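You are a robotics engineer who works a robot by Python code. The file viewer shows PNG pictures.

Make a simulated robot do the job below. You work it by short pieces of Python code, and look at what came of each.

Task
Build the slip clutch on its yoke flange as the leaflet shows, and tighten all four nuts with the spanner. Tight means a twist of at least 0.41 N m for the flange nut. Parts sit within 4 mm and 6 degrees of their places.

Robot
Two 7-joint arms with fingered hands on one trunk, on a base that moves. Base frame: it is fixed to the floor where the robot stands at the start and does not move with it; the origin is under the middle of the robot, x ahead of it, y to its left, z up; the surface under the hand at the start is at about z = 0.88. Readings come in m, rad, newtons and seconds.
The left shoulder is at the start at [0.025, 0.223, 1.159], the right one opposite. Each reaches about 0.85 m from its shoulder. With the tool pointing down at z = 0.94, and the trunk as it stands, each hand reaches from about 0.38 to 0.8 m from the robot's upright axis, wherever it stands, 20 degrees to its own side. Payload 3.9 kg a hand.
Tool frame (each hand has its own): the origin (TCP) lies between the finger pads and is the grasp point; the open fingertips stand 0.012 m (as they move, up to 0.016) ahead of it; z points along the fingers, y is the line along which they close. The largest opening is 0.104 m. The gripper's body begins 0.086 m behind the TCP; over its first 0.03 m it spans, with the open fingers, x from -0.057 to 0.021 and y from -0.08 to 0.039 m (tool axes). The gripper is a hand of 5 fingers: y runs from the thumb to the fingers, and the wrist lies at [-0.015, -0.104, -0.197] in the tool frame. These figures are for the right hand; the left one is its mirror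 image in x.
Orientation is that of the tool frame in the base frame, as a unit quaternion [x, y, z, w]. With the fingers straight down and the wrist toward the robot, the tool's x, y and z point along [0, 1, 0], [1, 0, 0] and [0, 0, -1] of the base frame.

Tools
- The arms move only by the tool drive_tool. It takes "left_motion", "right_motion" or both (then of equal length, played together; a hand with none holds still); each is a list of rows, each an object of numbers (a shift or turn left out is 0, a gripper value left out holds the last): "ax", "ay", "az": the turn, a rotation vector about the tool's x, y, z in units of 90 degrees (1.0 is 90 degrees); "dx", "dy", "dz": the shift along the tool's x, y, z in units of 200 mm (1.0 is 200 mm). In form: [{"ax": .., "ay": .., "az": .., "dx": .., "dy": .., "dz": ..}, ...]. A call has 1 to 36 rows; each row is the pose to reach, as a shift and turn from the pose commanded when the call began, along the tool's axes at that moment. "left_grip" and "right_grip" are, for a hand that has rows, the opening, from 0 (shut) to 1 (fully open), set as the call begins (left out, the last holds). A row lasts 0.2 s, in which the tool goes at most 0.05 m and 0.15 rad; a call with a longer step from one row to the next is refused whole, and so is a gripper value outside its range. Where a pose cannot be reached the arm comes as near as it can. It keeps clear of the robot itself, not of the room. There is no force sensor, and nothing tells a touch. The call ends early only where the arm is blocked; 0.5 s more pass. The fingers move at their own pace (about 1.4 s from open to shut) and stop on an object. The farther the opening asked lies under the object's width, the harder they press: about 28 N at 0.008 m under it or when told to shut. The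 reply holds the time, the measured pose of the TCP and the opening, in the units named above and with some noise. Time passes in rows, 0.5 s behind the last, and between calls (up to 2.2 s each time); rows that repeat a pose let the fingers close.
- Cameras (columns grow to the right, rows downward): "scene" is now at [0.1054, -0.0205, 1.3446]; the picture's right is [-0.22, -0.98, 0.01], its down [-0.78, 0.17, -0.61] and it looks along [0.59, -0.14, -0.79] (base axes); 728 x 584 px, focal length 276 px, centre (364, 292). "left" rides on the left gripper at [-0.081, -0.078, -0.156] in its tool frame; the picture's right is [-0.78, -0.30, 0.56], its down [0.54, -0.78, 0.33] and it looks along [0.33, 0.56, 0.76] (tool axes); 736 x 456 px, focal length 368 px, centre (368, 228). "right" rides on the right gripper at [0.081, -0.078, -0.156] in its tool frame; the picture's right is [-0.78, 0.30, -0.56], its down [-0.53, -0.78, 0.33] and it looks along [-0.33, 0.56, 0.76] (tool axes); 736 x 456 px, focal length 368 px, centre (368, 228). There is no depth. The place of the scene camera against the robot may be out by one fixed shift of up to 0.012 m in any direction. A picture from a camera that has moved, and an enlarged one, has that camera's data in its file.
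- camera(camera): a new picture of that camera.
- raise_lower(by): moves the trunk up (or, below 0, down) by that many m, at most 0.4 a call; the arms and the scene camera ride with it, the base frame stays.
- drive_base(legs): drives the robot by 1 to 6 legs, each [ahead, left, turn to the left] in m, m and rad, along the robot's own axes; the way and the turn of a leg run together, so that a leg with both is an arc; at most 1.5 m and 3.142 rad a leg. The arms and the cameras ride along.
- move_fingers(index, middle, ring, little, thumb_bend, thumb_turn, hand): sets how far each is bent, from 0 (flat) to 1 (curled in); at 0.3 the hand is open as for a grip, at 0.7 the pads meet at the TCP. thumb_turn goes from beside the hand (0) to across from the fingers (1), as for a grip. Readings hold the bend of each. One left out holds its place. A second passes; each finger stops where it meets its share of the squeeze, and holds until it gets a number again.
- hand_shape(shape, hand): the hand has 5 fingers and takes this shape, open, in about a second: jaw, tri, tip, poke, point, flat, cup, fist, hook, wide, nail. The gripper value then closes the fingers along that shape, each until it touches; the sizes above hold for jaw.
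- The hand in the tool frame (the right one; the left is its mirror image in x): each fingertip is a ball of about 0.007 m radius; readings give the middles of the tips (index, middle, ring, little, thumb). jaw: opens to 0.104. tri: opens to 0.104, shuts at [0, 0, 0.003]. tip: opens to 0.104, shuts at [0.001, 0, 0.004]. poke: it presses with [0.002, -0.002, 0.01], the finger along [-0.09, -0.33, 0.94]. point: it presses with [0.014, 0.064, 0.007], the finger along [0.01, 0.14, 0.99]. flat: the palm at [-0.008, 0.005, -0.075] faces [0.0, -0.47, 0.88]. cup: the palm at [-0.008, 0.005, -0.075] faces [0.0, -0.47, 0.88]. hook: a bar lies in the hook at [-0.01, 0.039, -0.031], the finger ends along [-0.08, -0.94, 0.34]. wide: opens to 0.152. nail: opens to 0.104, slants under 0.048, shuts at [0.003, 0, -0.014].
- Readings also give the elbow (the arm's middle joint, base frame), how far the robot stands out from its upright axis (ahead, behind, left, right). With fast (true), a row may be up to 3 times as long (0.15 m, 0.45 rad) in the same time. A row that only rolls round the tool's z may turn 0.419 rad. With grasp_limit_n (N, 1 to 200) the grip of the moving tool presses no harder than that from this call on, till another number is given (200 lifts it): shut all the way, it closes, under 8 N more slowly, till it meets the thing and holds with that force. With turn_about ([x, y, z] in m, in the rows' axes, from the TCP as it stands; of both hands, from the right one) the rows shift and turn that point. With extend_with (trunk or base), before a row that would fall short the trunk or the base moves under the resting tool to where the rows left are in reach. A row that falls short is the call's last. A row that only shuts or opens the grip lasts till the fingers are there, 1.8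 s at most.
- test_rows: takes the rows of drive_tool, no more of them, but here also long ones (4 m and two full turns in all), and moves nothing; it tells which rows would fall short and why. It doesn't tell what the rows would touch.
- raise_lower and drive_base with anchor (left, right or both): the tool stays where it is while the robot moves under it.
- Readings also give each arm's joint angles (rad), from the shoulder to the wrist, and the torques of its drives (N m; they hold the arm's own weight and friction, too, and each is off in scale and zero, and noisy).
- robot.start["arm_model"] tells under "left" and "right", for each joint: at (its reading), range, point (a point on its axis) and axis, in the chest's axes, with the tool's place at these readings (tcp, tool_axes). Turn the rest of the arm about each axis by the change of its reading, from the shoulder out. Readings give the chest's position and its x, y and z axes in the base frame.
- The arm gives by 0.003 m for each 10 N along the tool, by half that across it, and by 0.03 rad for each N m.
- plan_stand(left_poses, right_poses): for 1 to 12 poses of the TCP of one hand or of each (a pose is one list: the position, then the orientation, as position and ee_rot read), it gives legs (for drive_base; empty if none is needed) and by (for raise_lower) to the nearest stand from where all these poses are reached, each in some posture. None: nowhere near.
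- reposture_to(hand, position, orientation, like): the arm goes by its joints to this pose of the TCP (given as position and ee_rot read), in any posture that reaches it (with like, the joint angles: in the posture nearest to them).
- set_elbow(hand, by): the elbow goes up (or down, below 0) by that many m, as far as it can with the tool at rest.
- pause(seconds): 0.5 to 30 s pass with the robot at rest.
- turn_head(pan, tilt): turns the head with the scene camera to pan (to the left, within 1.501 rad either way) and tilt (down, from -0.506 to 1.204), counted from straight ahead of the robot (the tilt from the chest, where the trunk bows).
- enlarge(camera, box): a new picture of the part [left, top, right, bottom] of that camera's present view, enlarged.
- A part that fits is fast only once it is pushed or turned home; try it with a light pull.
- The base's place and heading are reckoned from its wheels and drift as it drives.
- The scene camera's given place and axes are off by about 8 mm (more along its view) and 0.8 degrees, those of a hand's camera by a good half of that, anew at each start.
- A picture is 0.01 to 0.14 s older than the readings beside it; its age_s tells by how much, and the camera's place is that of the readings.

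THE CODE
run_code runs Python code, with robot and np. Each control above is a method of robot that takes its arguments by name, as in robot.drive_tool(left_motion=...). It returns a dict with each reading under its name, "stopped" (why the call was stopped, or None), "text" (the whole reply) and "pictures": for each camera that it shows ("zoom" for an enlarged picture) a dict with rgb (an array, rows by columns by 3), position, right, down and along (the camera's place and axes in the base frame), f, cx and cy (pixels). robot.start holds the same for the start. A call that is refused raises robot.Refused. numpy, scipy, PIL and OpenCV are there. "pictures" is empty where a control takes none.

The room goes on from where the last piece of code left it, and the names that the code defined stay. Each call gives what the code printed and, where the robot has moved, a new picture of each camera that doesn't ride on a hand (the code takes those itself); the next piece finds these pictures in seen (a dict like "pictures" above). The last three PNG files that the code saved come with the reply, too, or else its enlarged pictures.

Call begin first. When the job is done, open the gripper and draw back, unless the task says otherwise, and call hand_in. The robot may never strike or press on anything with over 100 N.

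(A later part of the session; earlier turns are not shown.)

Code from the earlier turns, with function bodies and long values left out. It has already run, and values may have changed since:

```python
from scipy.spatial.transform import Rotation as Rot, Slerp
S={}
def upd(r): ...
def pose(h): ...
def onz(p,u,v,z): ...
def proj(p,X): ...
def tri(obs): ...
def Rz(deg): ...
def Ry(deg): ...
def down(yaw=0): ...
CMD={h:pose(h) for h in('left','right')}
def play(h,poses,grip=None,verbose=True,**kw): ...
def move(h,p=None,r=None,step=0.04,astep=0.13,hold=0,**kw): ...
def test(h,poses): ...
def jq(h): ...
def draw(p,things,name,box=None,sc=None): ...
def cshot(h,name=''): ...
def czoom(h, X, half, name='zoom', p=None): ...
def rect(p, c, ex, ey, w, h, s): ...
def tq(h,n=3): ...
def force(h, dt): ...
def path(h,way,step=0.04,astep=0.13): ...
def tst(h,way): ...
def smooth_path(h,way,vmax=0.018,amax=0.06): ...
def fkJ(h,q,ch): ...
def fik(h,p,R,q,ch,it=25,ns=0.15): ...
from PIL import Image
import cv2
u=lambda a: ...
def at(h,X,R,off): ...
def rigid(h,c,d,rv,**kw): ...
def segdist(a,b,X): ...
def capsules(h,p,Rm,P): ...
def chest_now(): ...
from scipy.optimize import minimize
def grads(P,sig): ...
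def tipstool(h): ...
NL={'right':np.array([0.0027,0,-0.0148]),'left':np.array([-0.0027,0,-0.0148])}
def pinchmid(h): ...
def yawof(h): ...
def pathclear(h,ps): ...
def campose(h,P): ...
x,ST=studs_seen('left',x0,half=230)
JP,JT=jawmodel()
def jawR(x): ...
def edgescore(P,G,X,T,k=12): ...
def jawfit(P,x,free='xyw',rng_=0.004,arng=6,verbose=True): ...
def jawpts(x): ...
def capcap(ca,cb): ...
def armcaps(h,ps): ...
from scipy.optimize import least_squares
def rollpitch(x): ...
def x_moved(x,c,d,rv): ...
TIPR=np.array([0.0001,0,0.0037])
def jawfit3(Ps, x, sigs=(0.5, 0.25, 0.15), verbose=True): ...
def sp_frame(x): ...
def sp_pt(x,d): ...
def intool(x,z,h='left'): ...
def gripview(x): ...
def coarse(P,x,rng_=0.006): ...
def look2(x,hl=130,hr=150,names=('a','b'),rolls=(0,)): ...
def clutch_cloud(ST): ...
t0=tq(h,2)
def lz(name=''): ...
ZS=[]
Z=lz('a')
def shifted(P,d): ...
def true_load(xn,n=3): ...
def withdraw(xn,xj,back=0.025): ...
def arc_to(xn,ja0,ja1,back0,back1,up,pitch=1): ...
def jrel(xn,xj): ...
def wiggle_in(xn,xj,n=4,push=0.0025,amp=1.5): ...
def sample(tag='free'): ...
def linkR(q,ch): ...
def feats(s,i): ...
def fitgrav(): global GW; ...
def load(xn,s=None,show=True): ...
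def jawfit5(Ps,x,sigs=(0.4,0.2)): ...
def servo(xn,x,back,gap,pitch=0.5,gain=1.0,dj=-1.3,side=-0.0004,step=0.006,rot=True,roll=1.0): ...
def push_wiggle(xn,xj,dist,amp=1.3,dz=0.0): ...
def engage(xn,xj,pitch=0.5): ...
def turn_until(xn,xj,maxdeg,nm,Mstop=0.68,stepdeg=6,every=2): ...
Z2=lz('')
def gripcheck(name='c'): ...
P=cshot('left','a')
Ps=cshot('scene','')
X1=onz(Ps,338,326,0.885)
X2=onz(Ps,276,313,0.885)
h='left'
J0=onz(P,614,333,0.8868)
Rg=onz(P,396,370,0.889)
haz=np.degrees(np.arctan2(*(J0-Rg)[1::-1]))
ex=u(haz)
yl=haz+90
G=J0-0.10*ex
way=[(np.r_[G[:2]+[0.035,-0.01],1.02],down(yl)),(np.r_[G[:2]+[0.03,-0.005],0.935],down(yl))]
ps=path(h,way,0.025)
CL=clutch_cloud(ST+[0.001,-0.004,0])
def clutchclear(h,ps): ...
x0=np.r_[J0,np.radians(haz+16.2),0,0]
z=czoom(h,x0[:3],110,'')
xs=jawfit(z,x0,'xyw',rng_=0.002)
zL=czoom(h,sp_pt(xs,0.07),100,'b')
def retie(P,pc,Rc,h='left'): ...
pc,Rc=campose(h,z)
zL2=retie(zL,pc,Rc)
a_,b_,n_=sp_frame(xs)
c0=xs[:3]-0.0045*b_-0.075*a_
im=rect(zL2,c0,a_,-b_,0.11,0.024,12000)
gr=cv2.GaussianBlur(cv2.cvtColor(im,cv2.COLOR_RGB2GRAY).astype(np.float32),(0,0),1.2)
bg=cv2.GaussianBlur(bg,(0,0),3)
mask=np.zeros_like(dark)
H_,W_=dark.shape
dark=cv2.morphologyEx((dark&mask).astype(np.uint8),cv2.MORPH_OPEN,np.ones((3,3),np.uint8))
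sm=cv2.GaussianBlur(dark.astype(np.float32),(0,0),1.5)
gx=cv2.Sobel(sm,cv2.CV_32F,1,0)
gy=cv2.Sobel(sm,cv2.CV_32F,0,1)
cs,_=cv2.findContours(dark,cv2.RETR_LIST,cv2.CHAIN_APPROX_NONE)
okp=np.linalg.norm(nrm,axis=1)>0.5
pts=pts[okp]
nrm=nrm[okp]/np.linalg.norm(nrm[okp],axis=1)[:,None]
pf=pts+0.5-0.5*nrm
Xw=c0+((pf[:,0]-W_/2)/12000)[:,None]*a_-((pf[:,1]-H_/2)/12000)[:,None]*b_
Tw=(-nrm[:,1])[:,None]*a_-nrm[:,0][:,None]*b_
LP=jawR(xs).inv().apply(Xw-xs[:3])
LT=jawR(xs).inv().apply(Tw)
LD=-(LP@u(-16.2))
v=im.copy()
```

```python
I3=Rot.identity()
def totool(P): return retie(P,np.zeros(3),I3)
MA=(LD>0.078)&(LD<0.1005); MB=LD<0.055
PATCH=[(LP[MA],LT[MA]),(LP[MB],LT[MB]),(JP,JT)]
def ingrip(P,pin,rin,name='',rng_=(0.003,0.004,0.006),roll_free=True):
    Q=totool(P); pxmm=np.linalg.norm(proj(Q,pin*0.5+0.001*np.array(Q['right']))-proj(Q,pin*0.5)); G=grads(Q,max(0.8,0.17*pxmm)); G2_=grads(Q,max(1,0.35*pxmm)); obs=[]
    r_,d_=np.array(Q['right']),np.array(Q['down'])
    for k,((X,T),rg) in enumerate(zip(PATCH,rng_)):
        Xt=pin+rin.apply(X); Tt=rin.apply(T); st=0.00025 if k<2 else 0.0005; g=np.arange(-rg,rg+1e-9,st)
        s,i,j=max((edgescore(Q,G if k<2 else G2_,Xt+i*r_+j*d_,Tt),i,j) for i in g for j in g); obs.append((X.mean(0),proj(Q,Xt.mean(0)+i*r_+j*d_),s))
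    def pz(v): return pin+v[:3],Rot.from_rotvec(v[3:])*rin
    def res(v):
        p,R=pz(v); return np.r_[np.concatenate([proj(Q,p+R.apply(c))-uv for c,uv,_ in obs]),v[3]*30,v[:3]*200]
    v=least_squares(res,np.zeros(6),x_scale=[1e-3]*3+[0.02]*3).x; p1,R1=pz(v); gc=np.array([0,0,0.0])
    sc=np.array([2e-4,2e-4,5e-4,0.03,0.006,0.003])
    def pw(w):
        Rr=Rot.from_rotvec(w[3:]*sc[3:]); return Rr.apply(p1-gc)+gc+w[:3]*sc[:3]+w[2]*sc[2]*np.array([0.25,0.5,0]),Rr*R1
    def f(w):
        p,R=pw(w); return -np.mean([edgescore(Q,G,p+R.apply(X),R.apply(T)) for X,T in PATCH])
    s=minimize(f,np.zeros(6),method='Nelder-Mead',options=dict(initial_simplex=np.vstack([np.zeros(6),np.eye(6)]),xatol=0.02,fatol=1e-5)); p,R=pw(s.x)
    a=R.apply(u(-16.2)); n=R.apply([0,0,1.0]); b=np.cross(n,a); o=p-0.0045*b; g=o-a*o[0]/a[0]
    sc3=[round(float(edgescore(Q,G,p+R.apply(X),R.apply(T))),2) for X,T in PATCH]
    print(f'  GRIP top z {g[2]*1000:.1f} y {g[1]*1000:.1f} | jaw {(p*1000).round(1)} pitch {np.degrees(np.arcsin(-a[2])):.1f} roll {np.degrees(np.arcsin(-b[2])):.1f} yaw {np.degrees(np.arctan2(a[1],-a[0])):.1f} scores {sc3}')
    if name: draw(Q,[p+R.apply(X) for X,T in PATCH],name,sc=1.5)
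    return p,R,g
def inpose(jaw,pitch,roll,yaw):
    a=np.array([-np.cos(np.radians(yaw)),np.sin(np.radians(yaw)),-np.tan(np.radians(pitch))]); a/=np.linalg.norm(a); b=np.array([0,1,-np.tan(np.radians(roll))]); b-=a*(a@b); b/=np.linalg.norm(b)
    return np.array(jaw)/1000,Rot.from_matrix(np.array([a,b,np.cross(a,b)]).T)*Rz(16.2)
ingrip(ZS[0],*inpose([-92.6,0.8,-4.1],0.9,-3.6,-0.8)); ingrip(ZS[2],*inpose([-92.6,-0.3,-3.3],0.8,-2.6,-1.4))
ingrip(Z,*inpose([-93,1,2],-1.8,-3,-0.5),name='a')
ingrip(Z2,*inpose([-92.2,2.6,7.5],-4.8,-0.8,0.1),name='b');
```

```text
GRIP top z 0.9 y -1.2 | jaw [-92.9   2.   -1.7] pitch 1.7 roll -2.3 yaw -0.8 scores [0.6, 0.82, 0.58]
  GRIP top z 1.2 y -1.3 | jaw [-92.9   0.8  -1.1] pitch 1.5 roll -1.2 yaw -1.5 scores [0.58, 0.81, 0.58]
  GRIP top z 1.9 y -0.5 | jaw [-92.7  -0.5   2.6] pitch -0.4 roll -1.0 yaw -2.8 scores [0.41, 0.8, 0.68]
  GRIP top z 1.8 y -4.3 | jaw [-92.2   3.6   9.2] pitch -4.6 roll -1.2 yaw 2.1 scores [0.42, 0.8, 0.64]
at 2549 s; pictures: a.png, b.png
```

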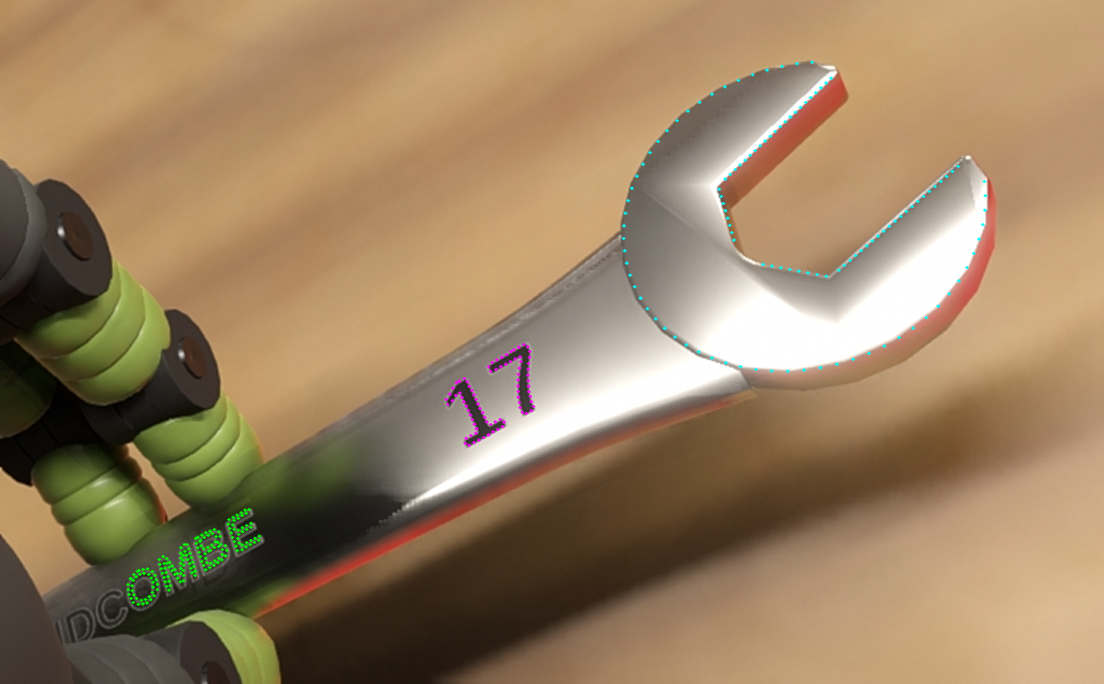

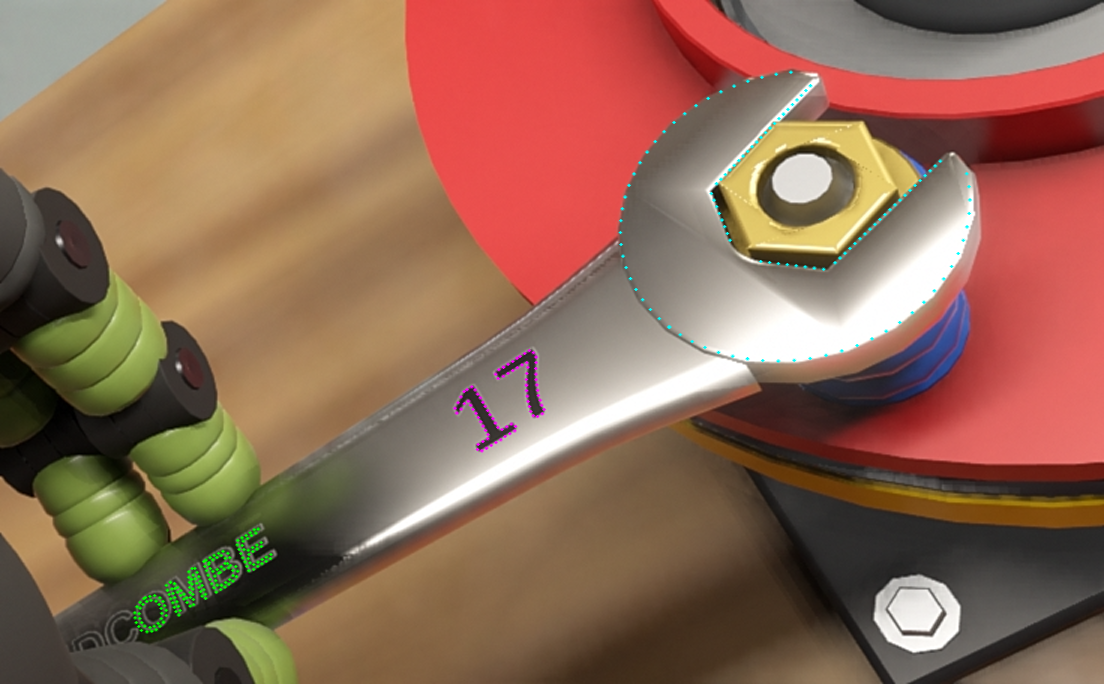

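```python
Ps=cshot('scene','')
print('front edge',onz(Ps,222,267,0.88),onz(Ps,330,269,0.88),onz(Ps,420,271,0.88),'end',onz(Ps,84,444,0.88))
JH=np.array([0.68,-0.15,0.92]); exH=u(86)
for yaw in (180,188):
    R=down(yaw)*Ry(52)
    ps=path('right',[(np.array([0.85,0.2,1.18]),down(175)*Ry(15)),(JH+0.10*exH+[0.02,0,0.12],R),(JH+0.06*exH+[0,0,0.03],R),(JH,R)],0.05,0.15)
    cr,qr,Pq=armcaps('right',ps); print(yaw,len(ps),test('right',ps).split('\n')[0],qr.round(2),Pq[3].round(2),pathclear('right',ps).min())
print(pose('right')[0],yawof('right'))
tst('left',[(JH-0.068*exH+[0,0,-0.045],down(176))])
```

```text
front edge [ 0.3206 -0.7827  0.88  ] [ 0.2697 -0.3893  0.88  ] [ 0.2309 -0.0728  0.88  ] end [ 0.9303 -0.6713  0.88  ]
180 15 every row is in reach [ 0.99  0.22 -1.29  1.54  0.78 -0.62  1.36] [0.98 0.25 1.01] 0.081
188 15 every row is in reach [ 1.04  0.22 -1.31  1.45  1.14 -0.56  1.  ] [0.97 0.25 1.03] 0.077
[0.8758 0.3062 1.221 ] 163.7400153077278
left 4 every row is in reach
at 2549 s; pictures: scene
```

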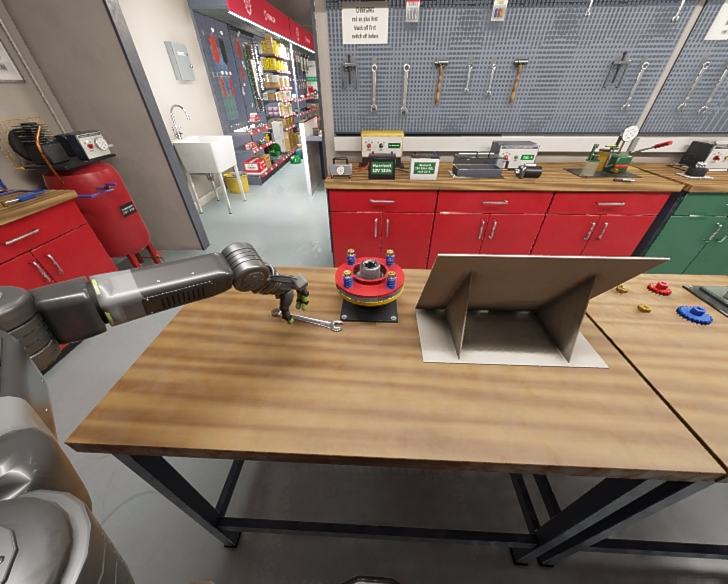

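```python
def nail_pinch(xs,d=0.068):
    global t0
    h='left'; haz=np.degrees(xs[3])-15.4; G1=sp_pt(xs,d); Rl=down(haz+90)
    if S['left_shape']!='nail': upd(robot.hand_shape(shape='nail',hand='left'))
    play(h,[CMD[h]],grip=0.28,verbose=False)
    way=[(at(h,np.r_[G1[:2],0.925],Rl,NL[h]),Rl),(at(h,np.r_[G1[:2],0.900],Rl,NL[h]),Rl)]; ps=path(h,way,0.015); print('clutch clearance',clutchclear(h,ps).min())
    play(h,ps,verbose=False); t0=tq(h,2)
    z=czoom(h,xs[:3],110,''); x=jawfit(z,xs,'xyw',rng_=0.003); pc,Rc=campose(h,z); e=sp_pt(x,d)-(pc+Rc.apply(tipstool(h)[[0,4]].mean(0))); print('err',e.round(4))
    move(h,CMD[h][0]+[e[0],e[1],0.8885-pinchmid(h)[2]],step=0.005,verbose=False)
    for k in range(5):
        f=force(h,tq(h,2)-t0); print(pinchmid(h).round(4),f.round(1))
        if f[2]>2.0: break
        move(h,CMD[h][0]+[0,0,-0.0012],step=0.003,verbose=False)
    play(h,[CMD[h]],grip=0.0,grasp_limit_n=6,verbose=False); play(h,[CMD[h]]*2); return x
xs=nail_pinch(xs)
move(h,CMD[h][0]+[0,0,0.003],step=0.003,verbose=False)
p0,R0l=CMD[h]; d=np.r_[JH[:2]-xs[:2],0]; print(d)
way=[(p0+[0.05,0.01,0],R0l),(p0+d*[1,0.6,0],R0l),(p0+d,R0l)]
ps=smooth_path(h,way,0.012); print(clutchclear(h,ps).min(),pathclear(h,ps).min())
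play(h,ps)
x0=xs+np.r_[d,0,0,0]; z=czoom(h,x0[:3],130,'a'); P=cshot('left','b')
```

```text
clutch clearance 0.025
jaw [ 0.5574 -0.2959  0.8868] az 98.0 tilt [0. 0.] score 0.641
err [-0.0015  0.0026 -0.0169]
[ 0.5497 -0.3611  0.8904] [ 0.2 -0.   0.5]
[ 0.5508 -0.3614  0.8891] [ 0.2 -0.   0.6]
[ 0.5508 -0.3602  0.8869] [-0.4  0.4  3.5]
left at [ 0.551  -0.3644  0.8722] err mm [ 0.3 -2.  -0.6] deg [ 0.   0.2 -0. ] w 0.0138 t 2560.4
[0.1226 0.1459 0.    ]
0.038 0.172
left at [ 0.6731 -0.218   0.8758] err mm [-0.2 -1.5  0. ] deg [ 0.1 -0.1 -0.2] w 0.0125 t 2565.9
at 2566 s; pictures: scene, a.png, b.png
```

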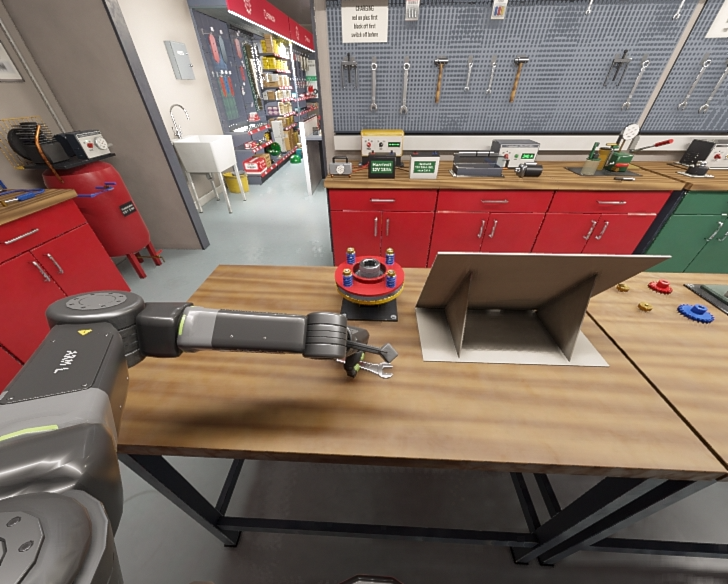

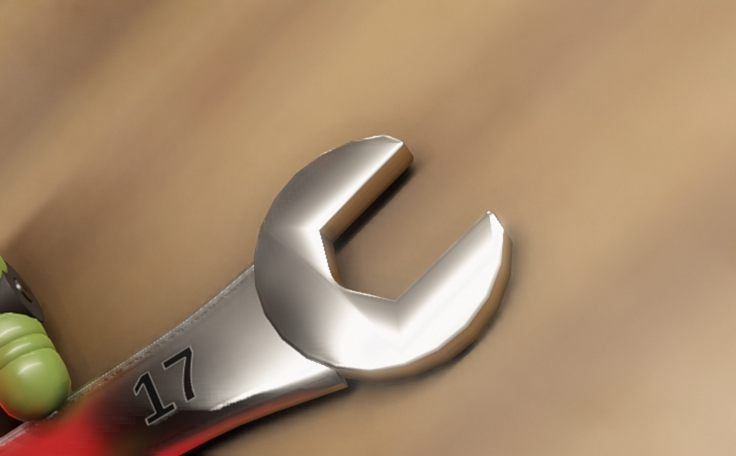

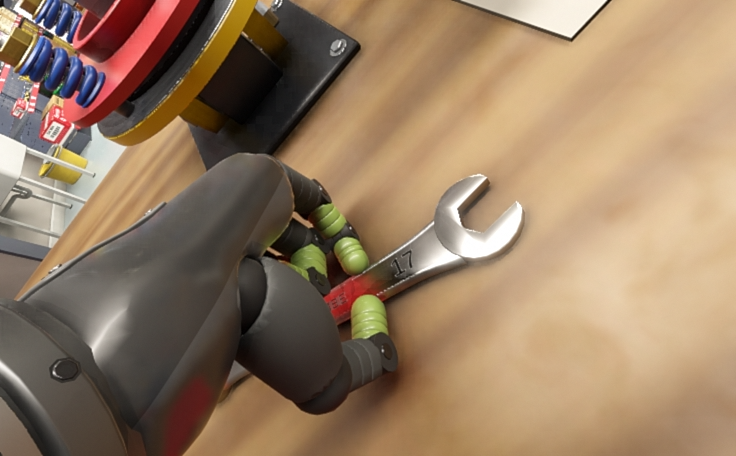

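```python
x0[:3]=onz(z,*proj(z,coarse(z,x0,0.008)[1]),0.8875); xs=jawfit(z,x0,'xyw',rng_=0.002)
ex=u(np.degrees(xs[3])-15.4); ey=np.cross(ex,[0,0,1.0]); rvP=np.cross(ex,[0,0,1.0])
PIV=np.r_[(xs[:3]+0.0045*ey-0.199*ex)[:2],0.880]
rigid(h,PIV,np.zeros(3),np.radians(11.8)*rvP,step=0.006,astep=0.03)
cH=pinchmid(h)-[0,0,0.006]; ax=Rot.from_rotvec(np.radians(10)*rvP).apply(ex)
rigid(h,cH,np.zeros(3),-np.radians(11)*ax,step=0.006,astep=0.05)
x0=x_moved(xs,PIV,np.zeros(3),np.radians(10.5)*rvP)+[0.002,0,0,0,0,0]
RR=down(np.degrees(xs[3])-15.4+98)*Ry(52); JH=x0[:3].copy()
ps=path('right',[(np.array([0.85,0.2,1.18]),down(175)*Ry(15)),(JH+0.11*ex+[0.02,0,0.12],RR),(JH+0.06*ex+[0,0,0.025],RR)],0.035,0.12)
cl=armcaps('left',[CMD['left']])[0]; print([capcap(cl,armcaps('right',ps[:k])[0])[0] for k in range(len(ps)-5,len(ps)+1)],test('right',ps).split('\n')[0],pathclear('right',ps).min())
play('right',ps,grip=0.56)
xa,xb2,z1,z2=look2(x0,rolls=(-8,0,8))
```

```text
jaw [ 0.683  -0.1474  0.8875] az 97.7 tilt [0. 0.] score 0.576
left at [ 0.6733 -0.2197  0.9016] err mm [ 0.2 -1.3 -0.4] deg [-0.2  0.1 -0.2] w 0.0122 t 2567.8
left at [ 0.6743 -0.2192  0.902 ] err mm [-0.4 -0.6  0. ] deg [-0.1  0.  -0.2] w 0.0122 t 2569.0
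[np.float64(0.122), np.float64(0.101), np.float64(0.1), np.float64(0.103), np.float64(0.106), np.float64(0.095)] every row is in reach 0.09
right at [ 0.6917 -0.0932  0.9482] err mm [-0.7 -0.6 -0.4] deg [-0.1 -0.1  0.1] w 0.0574 t 2573.6
jaw [ 0.6798 -0.1517  0.9256] az 97.0 pitch,roll,haz [10.1, -1.4, 80.9] score 0.545
at 2574 s; pictures: scene, a.png, b.png
```

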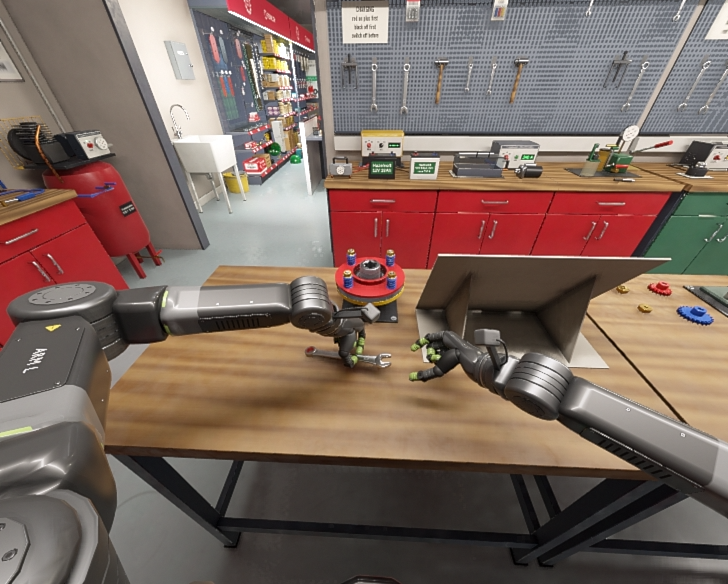

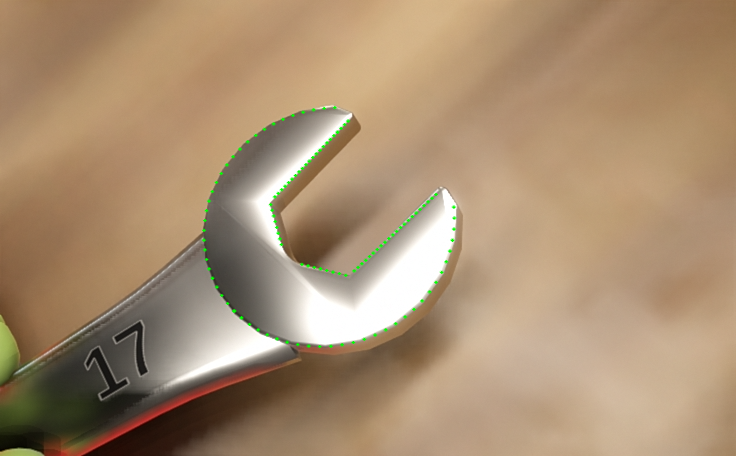

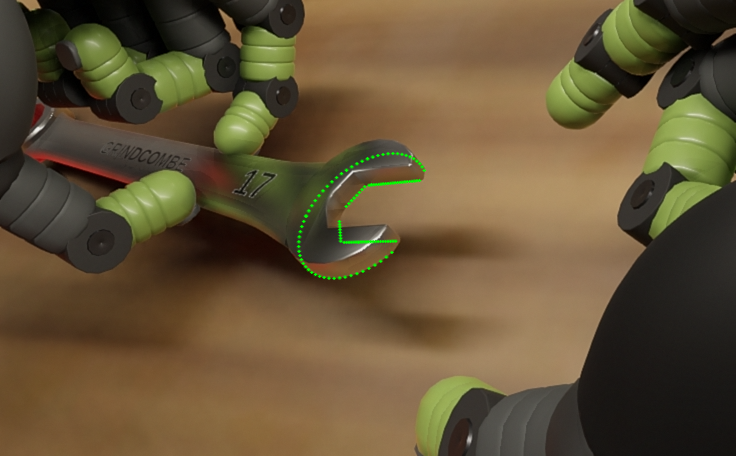

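```python
def coarse17(P,x,rng_=0.009):
    r_,d_=np.array(P['right']),np.array(P['down']); G=grads(P,max(1,0.4*np.linalg.norm(proj(P,x[:3]+0.001*r_)-proj(P,x[:3]))))
    X=jawpts(x); T=jawR(x).apply(JT); X7=x[:3]+jawR(x).apply(LP[MB]); T7=jawR(x).apply(LT[MB]); g=np.arange(-rng_,rng_+1e-9,0.0006); n=len(g)
    A=np.array([[edgescore(P,G,X+i*r_+j*d_,T) for j in g] for i in g]); B=np.array([[edgescore(P,G,X7+i*r_+j*d_,T7) for j in g] for i in g]).astype(np.float32)
    B=cv2.dilate(B,np.ones((5,5),np.uint8)); k=np.unravel_index((A+0.6*B).argmax(),A.shape); return A[k],x[:3]+g[k[0]]*r_+g[k[1]]*d_
def jawfit4(Ps,x,rolls=(0,),rng_=0.009):
    out=[]
    for dr in rolls:
        x0=x_moved(x,x[:3],np.zeros(3),np.radians(dr)*sp_frame(x)[0])
        cs=[coarse17(P,x0,rng_) for P in Ps]; X,e=tri([(P,*proj(P,c[1])) for P,c in zip(Ps,cs)])
        x0[:3]=onz(Ps[0],*proj(Ps[0],cs[0][1]),X[2]); v=cs[1][1]-np.array(Ps[1]['position']); v/=np.linalg.norm(v); d=(cs[1][1]-x0[:3]); d-=v*(v@d)
        s,a,b=jawfit3([Ps[0],shifted(Ps[1],-d)],x0,verbose=False); b=b+np.r_[d,0,0,0]; out.append((s,a,b))
    s,a,b=max(out,key=lambda r:r[0])
    print('jaw',((a[:3]+b[:3])/2).round(4),'az',np.degrees(a[3]).round(1),'pitch,roll,haz',[float(v) for v in rollpitch(a)],'diff',((b[:3]-a[:3])*1000).round(1),'score',round(s,3)); return s,a,b
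xa,xb2,z1,z2=look2(xa+[0,0,0.002,0,0,0],rolls=(-4,3))
```

```text
jaw [ 0.6796 -0.153   0.9291] az 97.0 pitch,roll,haz [11.7, -2.3, 81.0] diff [-1.4 -0.   0.6] score 0.605
at 2574 s; pictures: a.png, b.png
```

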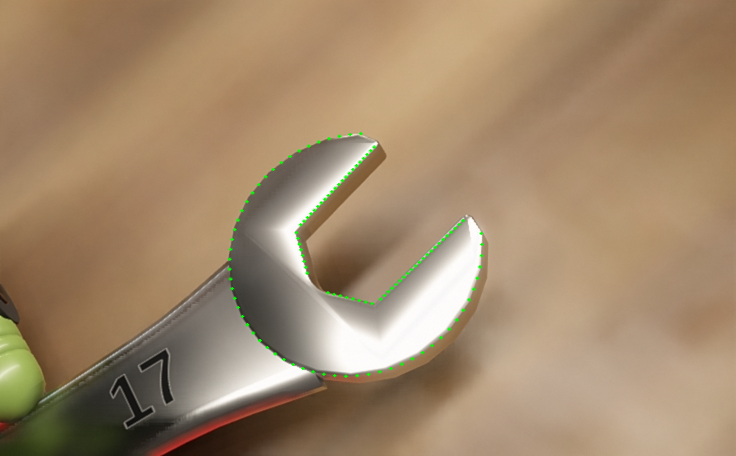

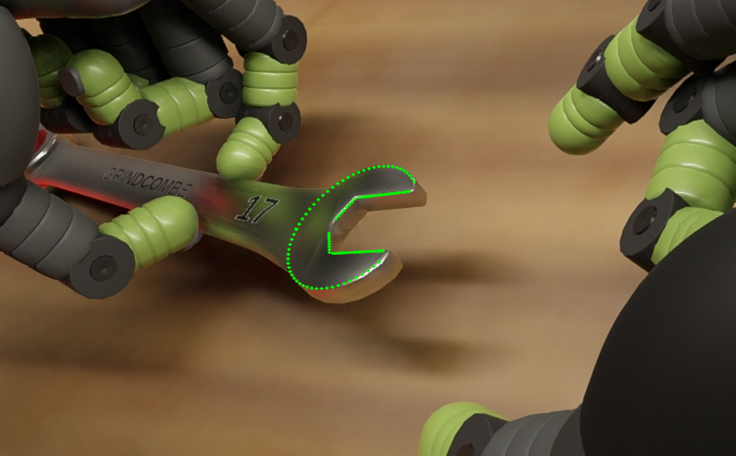

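```python
def right_pinch(xa,xb2):
    a_,b_,n_=sp_frame(xb2); ex=a_*[1,1,0]; ex/=np.linalg.norm(ex); haz=np.degrees(np.arctan2(ex[1],ex[0]))
    RR=Rot.from_rotvec(np.radians(np.clip(rollpitch(xb2)[1],-5,5))*ex)*down(haz+99)*Ry(52); Hc=xb2[:3]+jawR(xb2).apply([-0.0046,0,-0.0036])
    off=pose('right')[0]-CMD['right'][0]
    ps=path('right',[(at('right',Hc+0.035*ex+[0,0,0.008],RR,TIPR)-off,RR),(at('right',Hc+0.010*ex+[0,0,0.002],RR,TIPR)-off,RR)],0.015)
    c=capcap(armcaps('left',[CMD['left']])[0],armcaps('right',ps)[0]); print(c); assert c[0]>0.012
    play('right',ps,grip=0.56)
    for g in (0.44,None):
        xa,xb2,z1,z2=look2((xa+xb2)/2)
        pc,Rc=campose('right',z2); ht=Rc.inv().apply(xb2[:3]+jawR(xb2).apply([-0.0046,0,-0.0042])-pc); d=CMD['right'][1].apply(ht-TIPR); print('d',d.round(4))
        if g: move('right',CMD['right'][0]+d,step=0.008,grip=g)
    if np.linalg.norm(d)<0.003:
        move('right',CMD['right'][0]+0.6*d,step=0.008,verbose=False)
        play('right',[CMD['right']],grip=0.0,grasp_limit_n=8,verbose=False); play('right',[CMD['right']]*2)
        xa,xb2,z1,z2=look2((xa+xb2)/2); return xa,xb2,True
    return xa,xb2,False
xa,xb2,ok=right_pinch(xa,xb2); print(ok)
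```

```text
(np.float64(0.044), (5, 7))
right at [ 0.6822 -0.1456  0.9302] err mm [ 0.3 -2.3  0.6] deg [-0.1  0.1  0.3] w 0.0574 t 2574.8
jaw [ 0.6799 -0.1534  0.9295] az 98.1 pitch,roll,haz [10.2, -3.9, 82.2] diff [-0.2 -0.5  0.4] score 0.644
d [-0.0013 -0.0085 -0.0046]
right at [ 0.6806 -0.1524  0.9252] err mm [ 0.1 -0.6  0.2] deg [-0.2 -0.1  0.4] w 0.0429 t 2575.7
jaw [ 0.6802 -0.1537  0.9294] az 98.1 pitch,roll,haz [10.2, -4.1, 82.2] diff [ 0.2 -1.1  0.5] score 0.662
d [0.0002 0.0001 0.0008]
right at [ 0.6805 -0.1522  0.9254] err mm [-0.2 -0.5 -0.1] deg [-0.2  0.2  0.2] w 0.032 t 2578.0
jaw [ 0.6813 -0.1539  0.9294] az 97.3 pitch,roll,haz [10.4, -3.9, 81.4] diff [ 0.3 -1.   0.5] score 0.629
True
at 2578 s; pictures: scene, a.png, b.png
```

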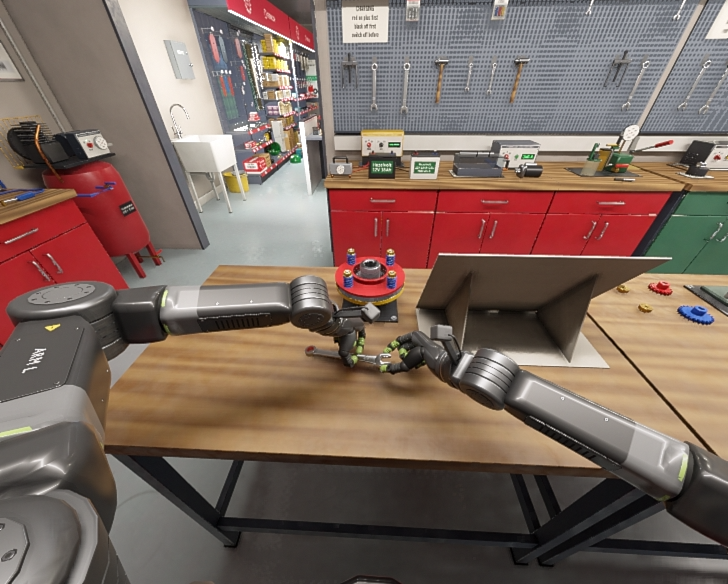

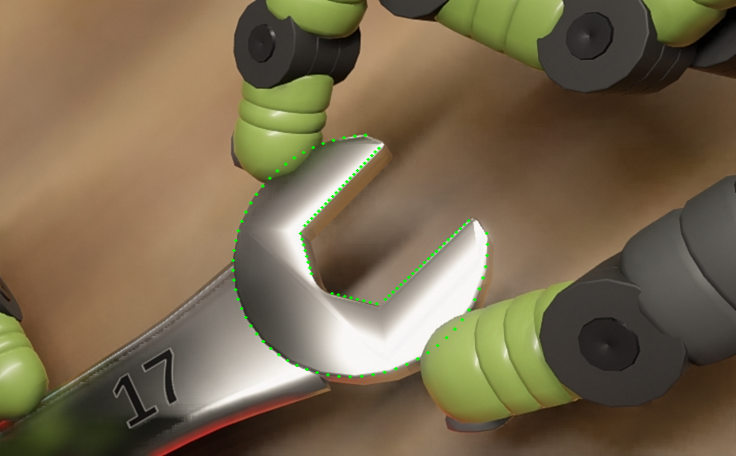

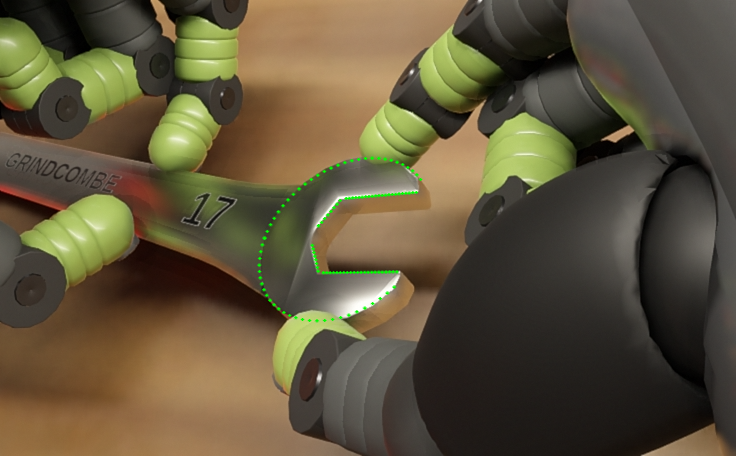

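```python
DG=0.090
def left_open_approach(xa,xb2,from_nail=True):
    play('left',[CMD['left']],grip=0.33,verbose=False)
    if from_nail:
        move('left',CMD['left'][0]+[0,0,0.02],step=0.01,verbose=False)
    xa,xb2,z1,z2=look2((xa+xb2)/2); xm=(xa+xb2)/2
    a_,b_,n_=sp_frame(xm); RL=Rot.from_rotvec(np.radians(2.5)*a_)*Rot.from_matrix(np.array([-a_,b_,-n_]).T); G2=sp_pt(xm,DG)
    if from_nail:
        play('left',path('left',[(CMD['left'][0]+[0,0,0.02],CMD['left'][1]),(G2+0.04*n_,RL)],0.02,0.1),verbose=False)
        upd(robot.hand_shape(shape='tri',hand='left')); play('left',[CMD['left']],grip=0.30,verbose=False)
    move('left',G2+0.002*n_-(pose('left')[0]-CMD['left'][0]),RL,step=0.012,grip=0.30)
    xa,xb2,z1,z2=look2((xa+xb2)/2,names=('','')); intool(xa,z1); pc,Rc=campose('left',z1)
    return xa,xb2,ingrip(lz(),Rc.inv().apply(xa[:3]-pc),Rc.inv()*jawR(xa),'a',rng_=(0.004,0.003,0.002))
xa,xb2,(pin,rin,g)=left_open_approach(xa,xb2); print(S['right_width'])
```

```text
jaw [ 0.681 -0.155  0.928] az 98.1 pitch,roll,haz [9.6, -3.6, 82.2] diff [ 0.3  0.1 -0.1] score 0.627
left at [ 0.6756 -0.2438  0.9126] err mm [ 0.9 -1.7 -0.1] deg [-0.1  0.  -0.1] w 0.0304 t 2586.4
jaw [ 0.6815 -0.1553  0.9271] az 99.1 pitch,roll,haz [9.9, -3.1, 83.2] diff [-1.1  0.3  0.3] score 0.638
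  in tool: jaw mm [-91.    5.7  -0.4] pitch up 0.4 roll -1.8 yaw 1.1 w 0.0304 t 2586.4
  GRIP top z 4.8 y 2.6 | jaw [-91.    7.6   3.2] pitch 1.0 roll -0.3 yaw 0.3 scores [0.39, 0.77, 0.59]
0.0322
at 2586 s; pictures: scene, b.png, a.png
```

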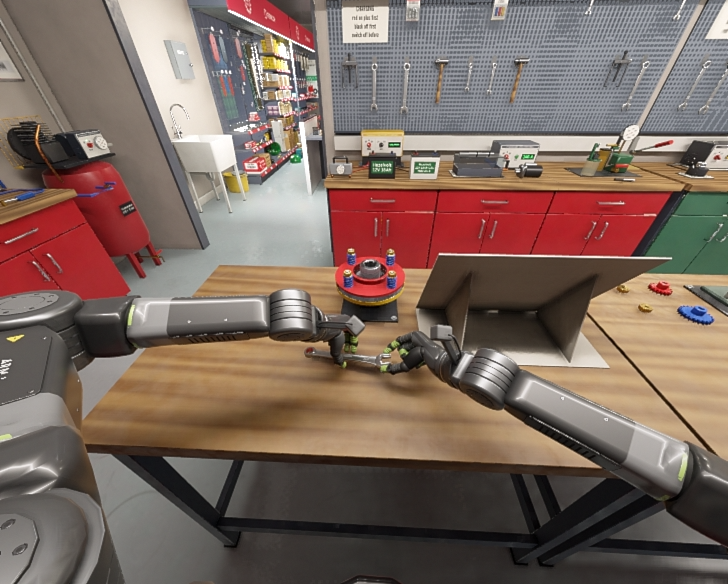

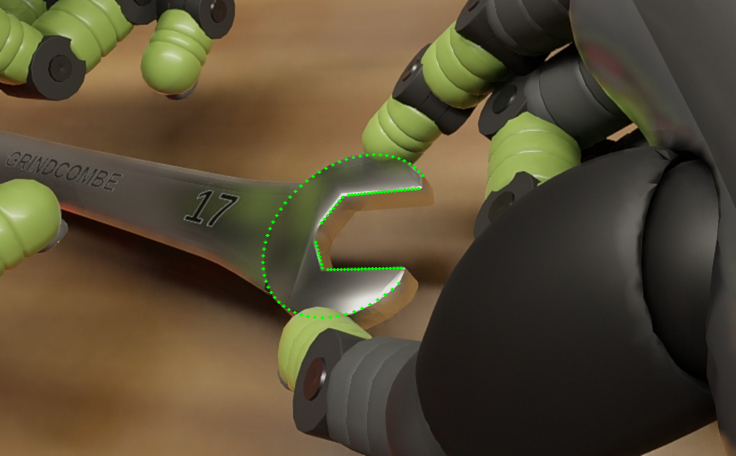

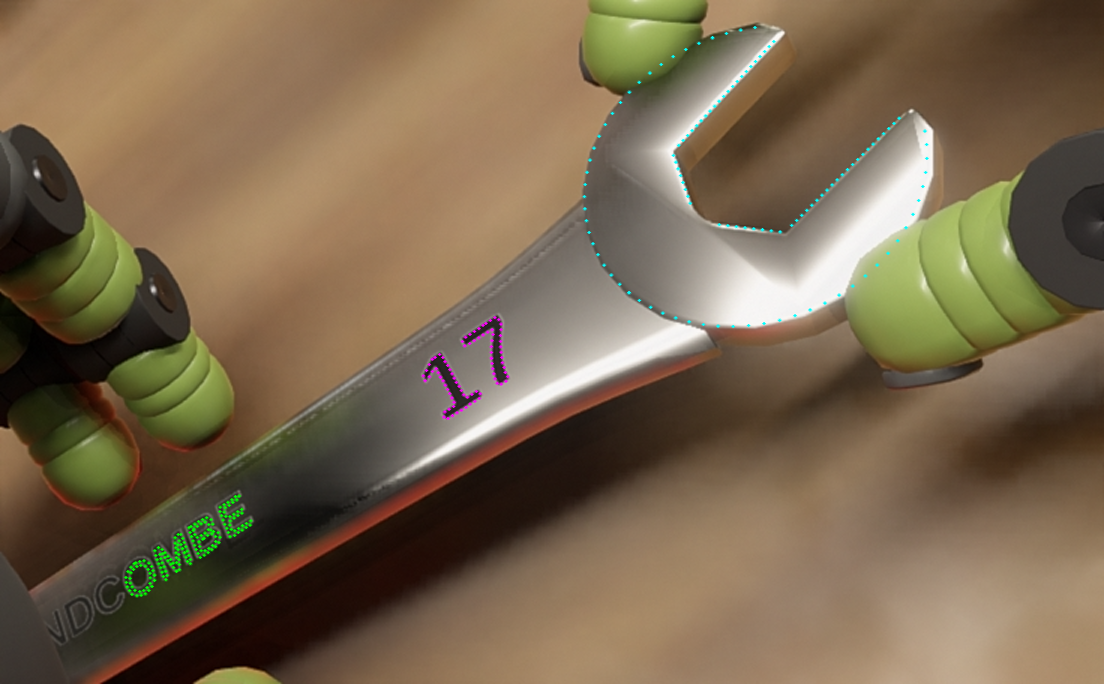

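```python
move('left',CMD['left'][0]+CMD['left'][1].apply([0,0.003,0.0035]),step=0.01,verbose=False)
xa,xb2,z1,z2=look2((xa+xb2)/2,names=('','')); intool(xa,z1)
pin,rin,g=ingrip(lz(),pin-[0,0.003,0.0035],rin,rng_=(0.002,0.002,0.002))
za,zb=gripview(xa); print((tipstool('left')[[0,1,4]]*1000).round(1))
```

```text
jaw [ 0.6812 -0.1549  0.9276] az 98.9 pitch,roll,haz [10.0, -3.4, 83.0] diff [-0.1 -0.1  0.1] score 0.632
  in tool: jaw mm [-90.3   2.7  -3.9] pitch up 0.6 roll -2.2 yaw 0.8 w 0.0304 t 2587.0
  GRIP top z 1.7 y 0.1 | jaw [-90.2   4.9   0.4] pitch 0.8 roll 0.4 yaw 0.2 scores [0.43, 0.79, 0.6]
[[ -8.7  22.4   3.6]
 [  9.1  21.7   3.7]
 [  0.  -22.8   3.2]]
at 2587 s; pictures: scene, a.png, b.png
```

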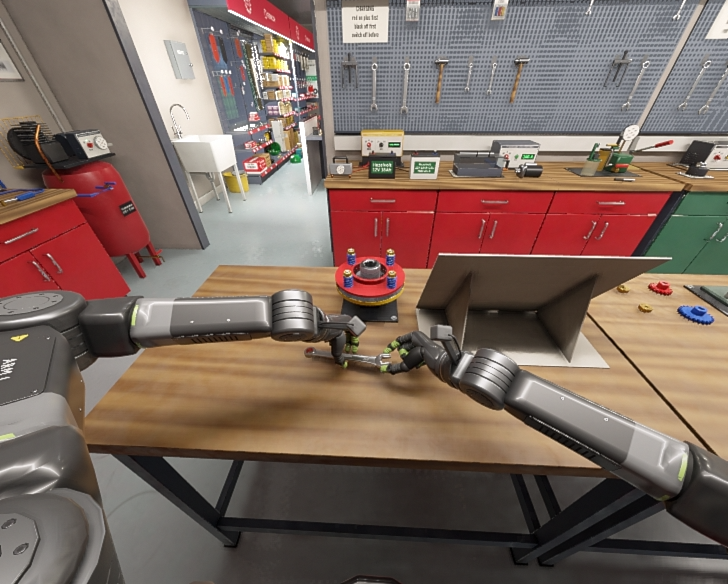

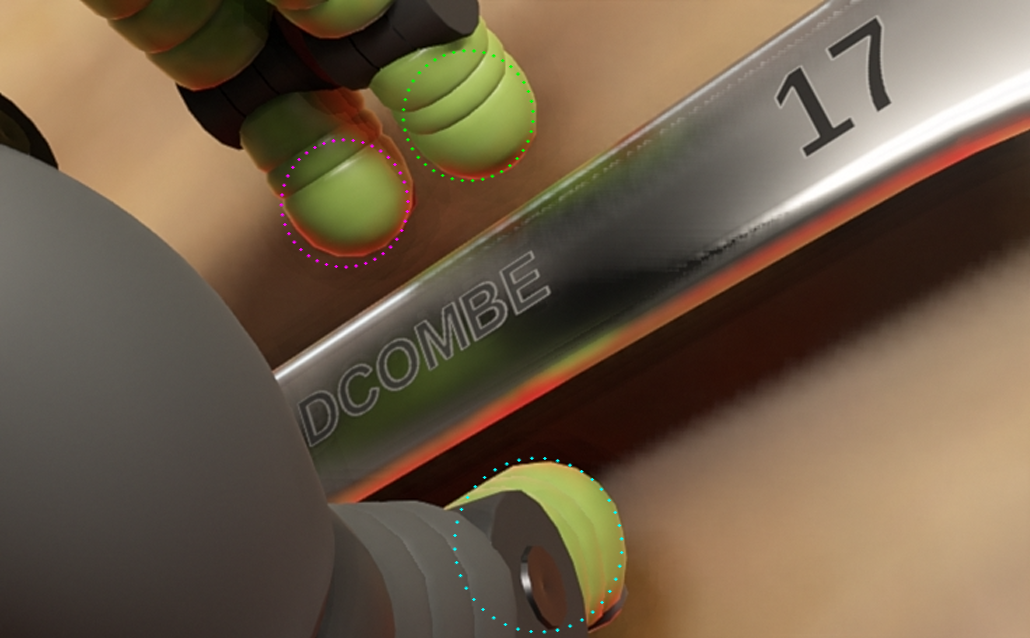

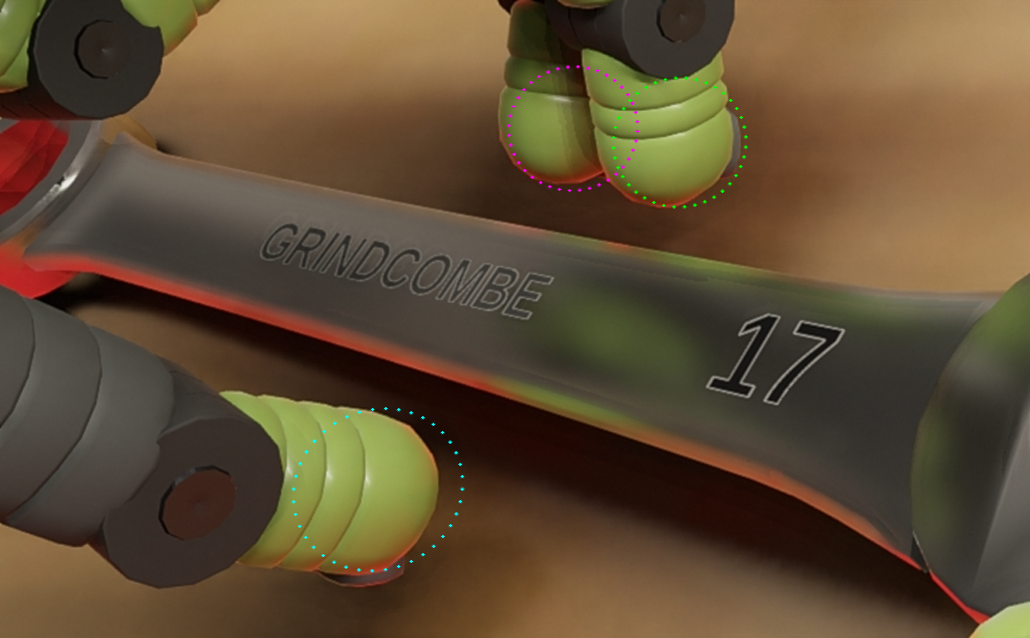

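```python
pc,Rc=campose('left',za)
for (l,r) in [((532,253),(569,279)),((549,293),(544,322)),((876,17),(861,331))]:
    X,e=tri([(za,l[0]/1.4,l[1]/1.4),(zb,r[0]/1.4,r[1]/1.4)]); print(X.round(4),e,'in tool',(Rc.inv().apply(X-pc)*1000).round(1))
```

```text
[ 0.6714 -0.2312  0.9116] [array([-0.7, -0.9]), array([-0.1,  1.1])] in tool [-11.9   2.2  -0.7]
[ 0.6762 -0.2317  0.9115] [array([0.2, 0.2]), array([ 0. , -0.3])] in tool [-12.   -2.6  -0.5]
[ 0.675  -0.1907  0.9187] [array([-0.5, -0.6]), array([-0.1,  0.8])] in tool [-53.1   4.1  -1.2]
at 2587 s; pictures: none, as the robot has not moved
```

```python
move('left',CMD['left'][0]+CMD['left'][1].apply([0,0.001,0.0012]),step=0.01,verbose=False)
play('left',[CMD['left']],grip=0.0,grasp_limit_n=10,verbose=False); play('left',[CMD['left']]*2)
pin,rin,g=ingrip(lz(),pin-[0,0.001,0.0012],rin,rng_=(0.003,0.003,0.003))
xa,xb2,z1,z2=look2((xa+xb2)/2,names=('','')); intool(xa,z1); print(S['right_width'],(tipstool('left')[[0,1,4]]*1000).round(1))
za,zb=gripview(xa)
```

```text
left at [ 0.6702 -0.2414  0.9077] err mm [-0.7 -0.7 -0.3] deg [-0.1  0.  -0.1] w 0.0133 t 2589.7
  GRIP top z 0.9 y 0.3 | jaw [-90.1   3.3  -1.9] pitch 1.8 roll 0.3 yaw -1.0 scores [0.42, 0.78, 0.6]
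jaw [ 0.6815 -0.1557  0.9275] az 98.0 pitch,roll,haz [9.9, -3.1, 82.0] diff [-0.3  0.4 -0. ] score 0.633
  in tool: jaw mm [-90.3   1.2  -6. ] pitch up 0.3 roll -2.1 yaw -0.1 w 0.0133 t 2589.7
0.0335 [[ -8.9  14.5   4. ]
 [  8.7  13.9   3.6]
 [  0.1 -13.6   2.9]]
at 2590 s; pictures: scene, a.png, b.png
```

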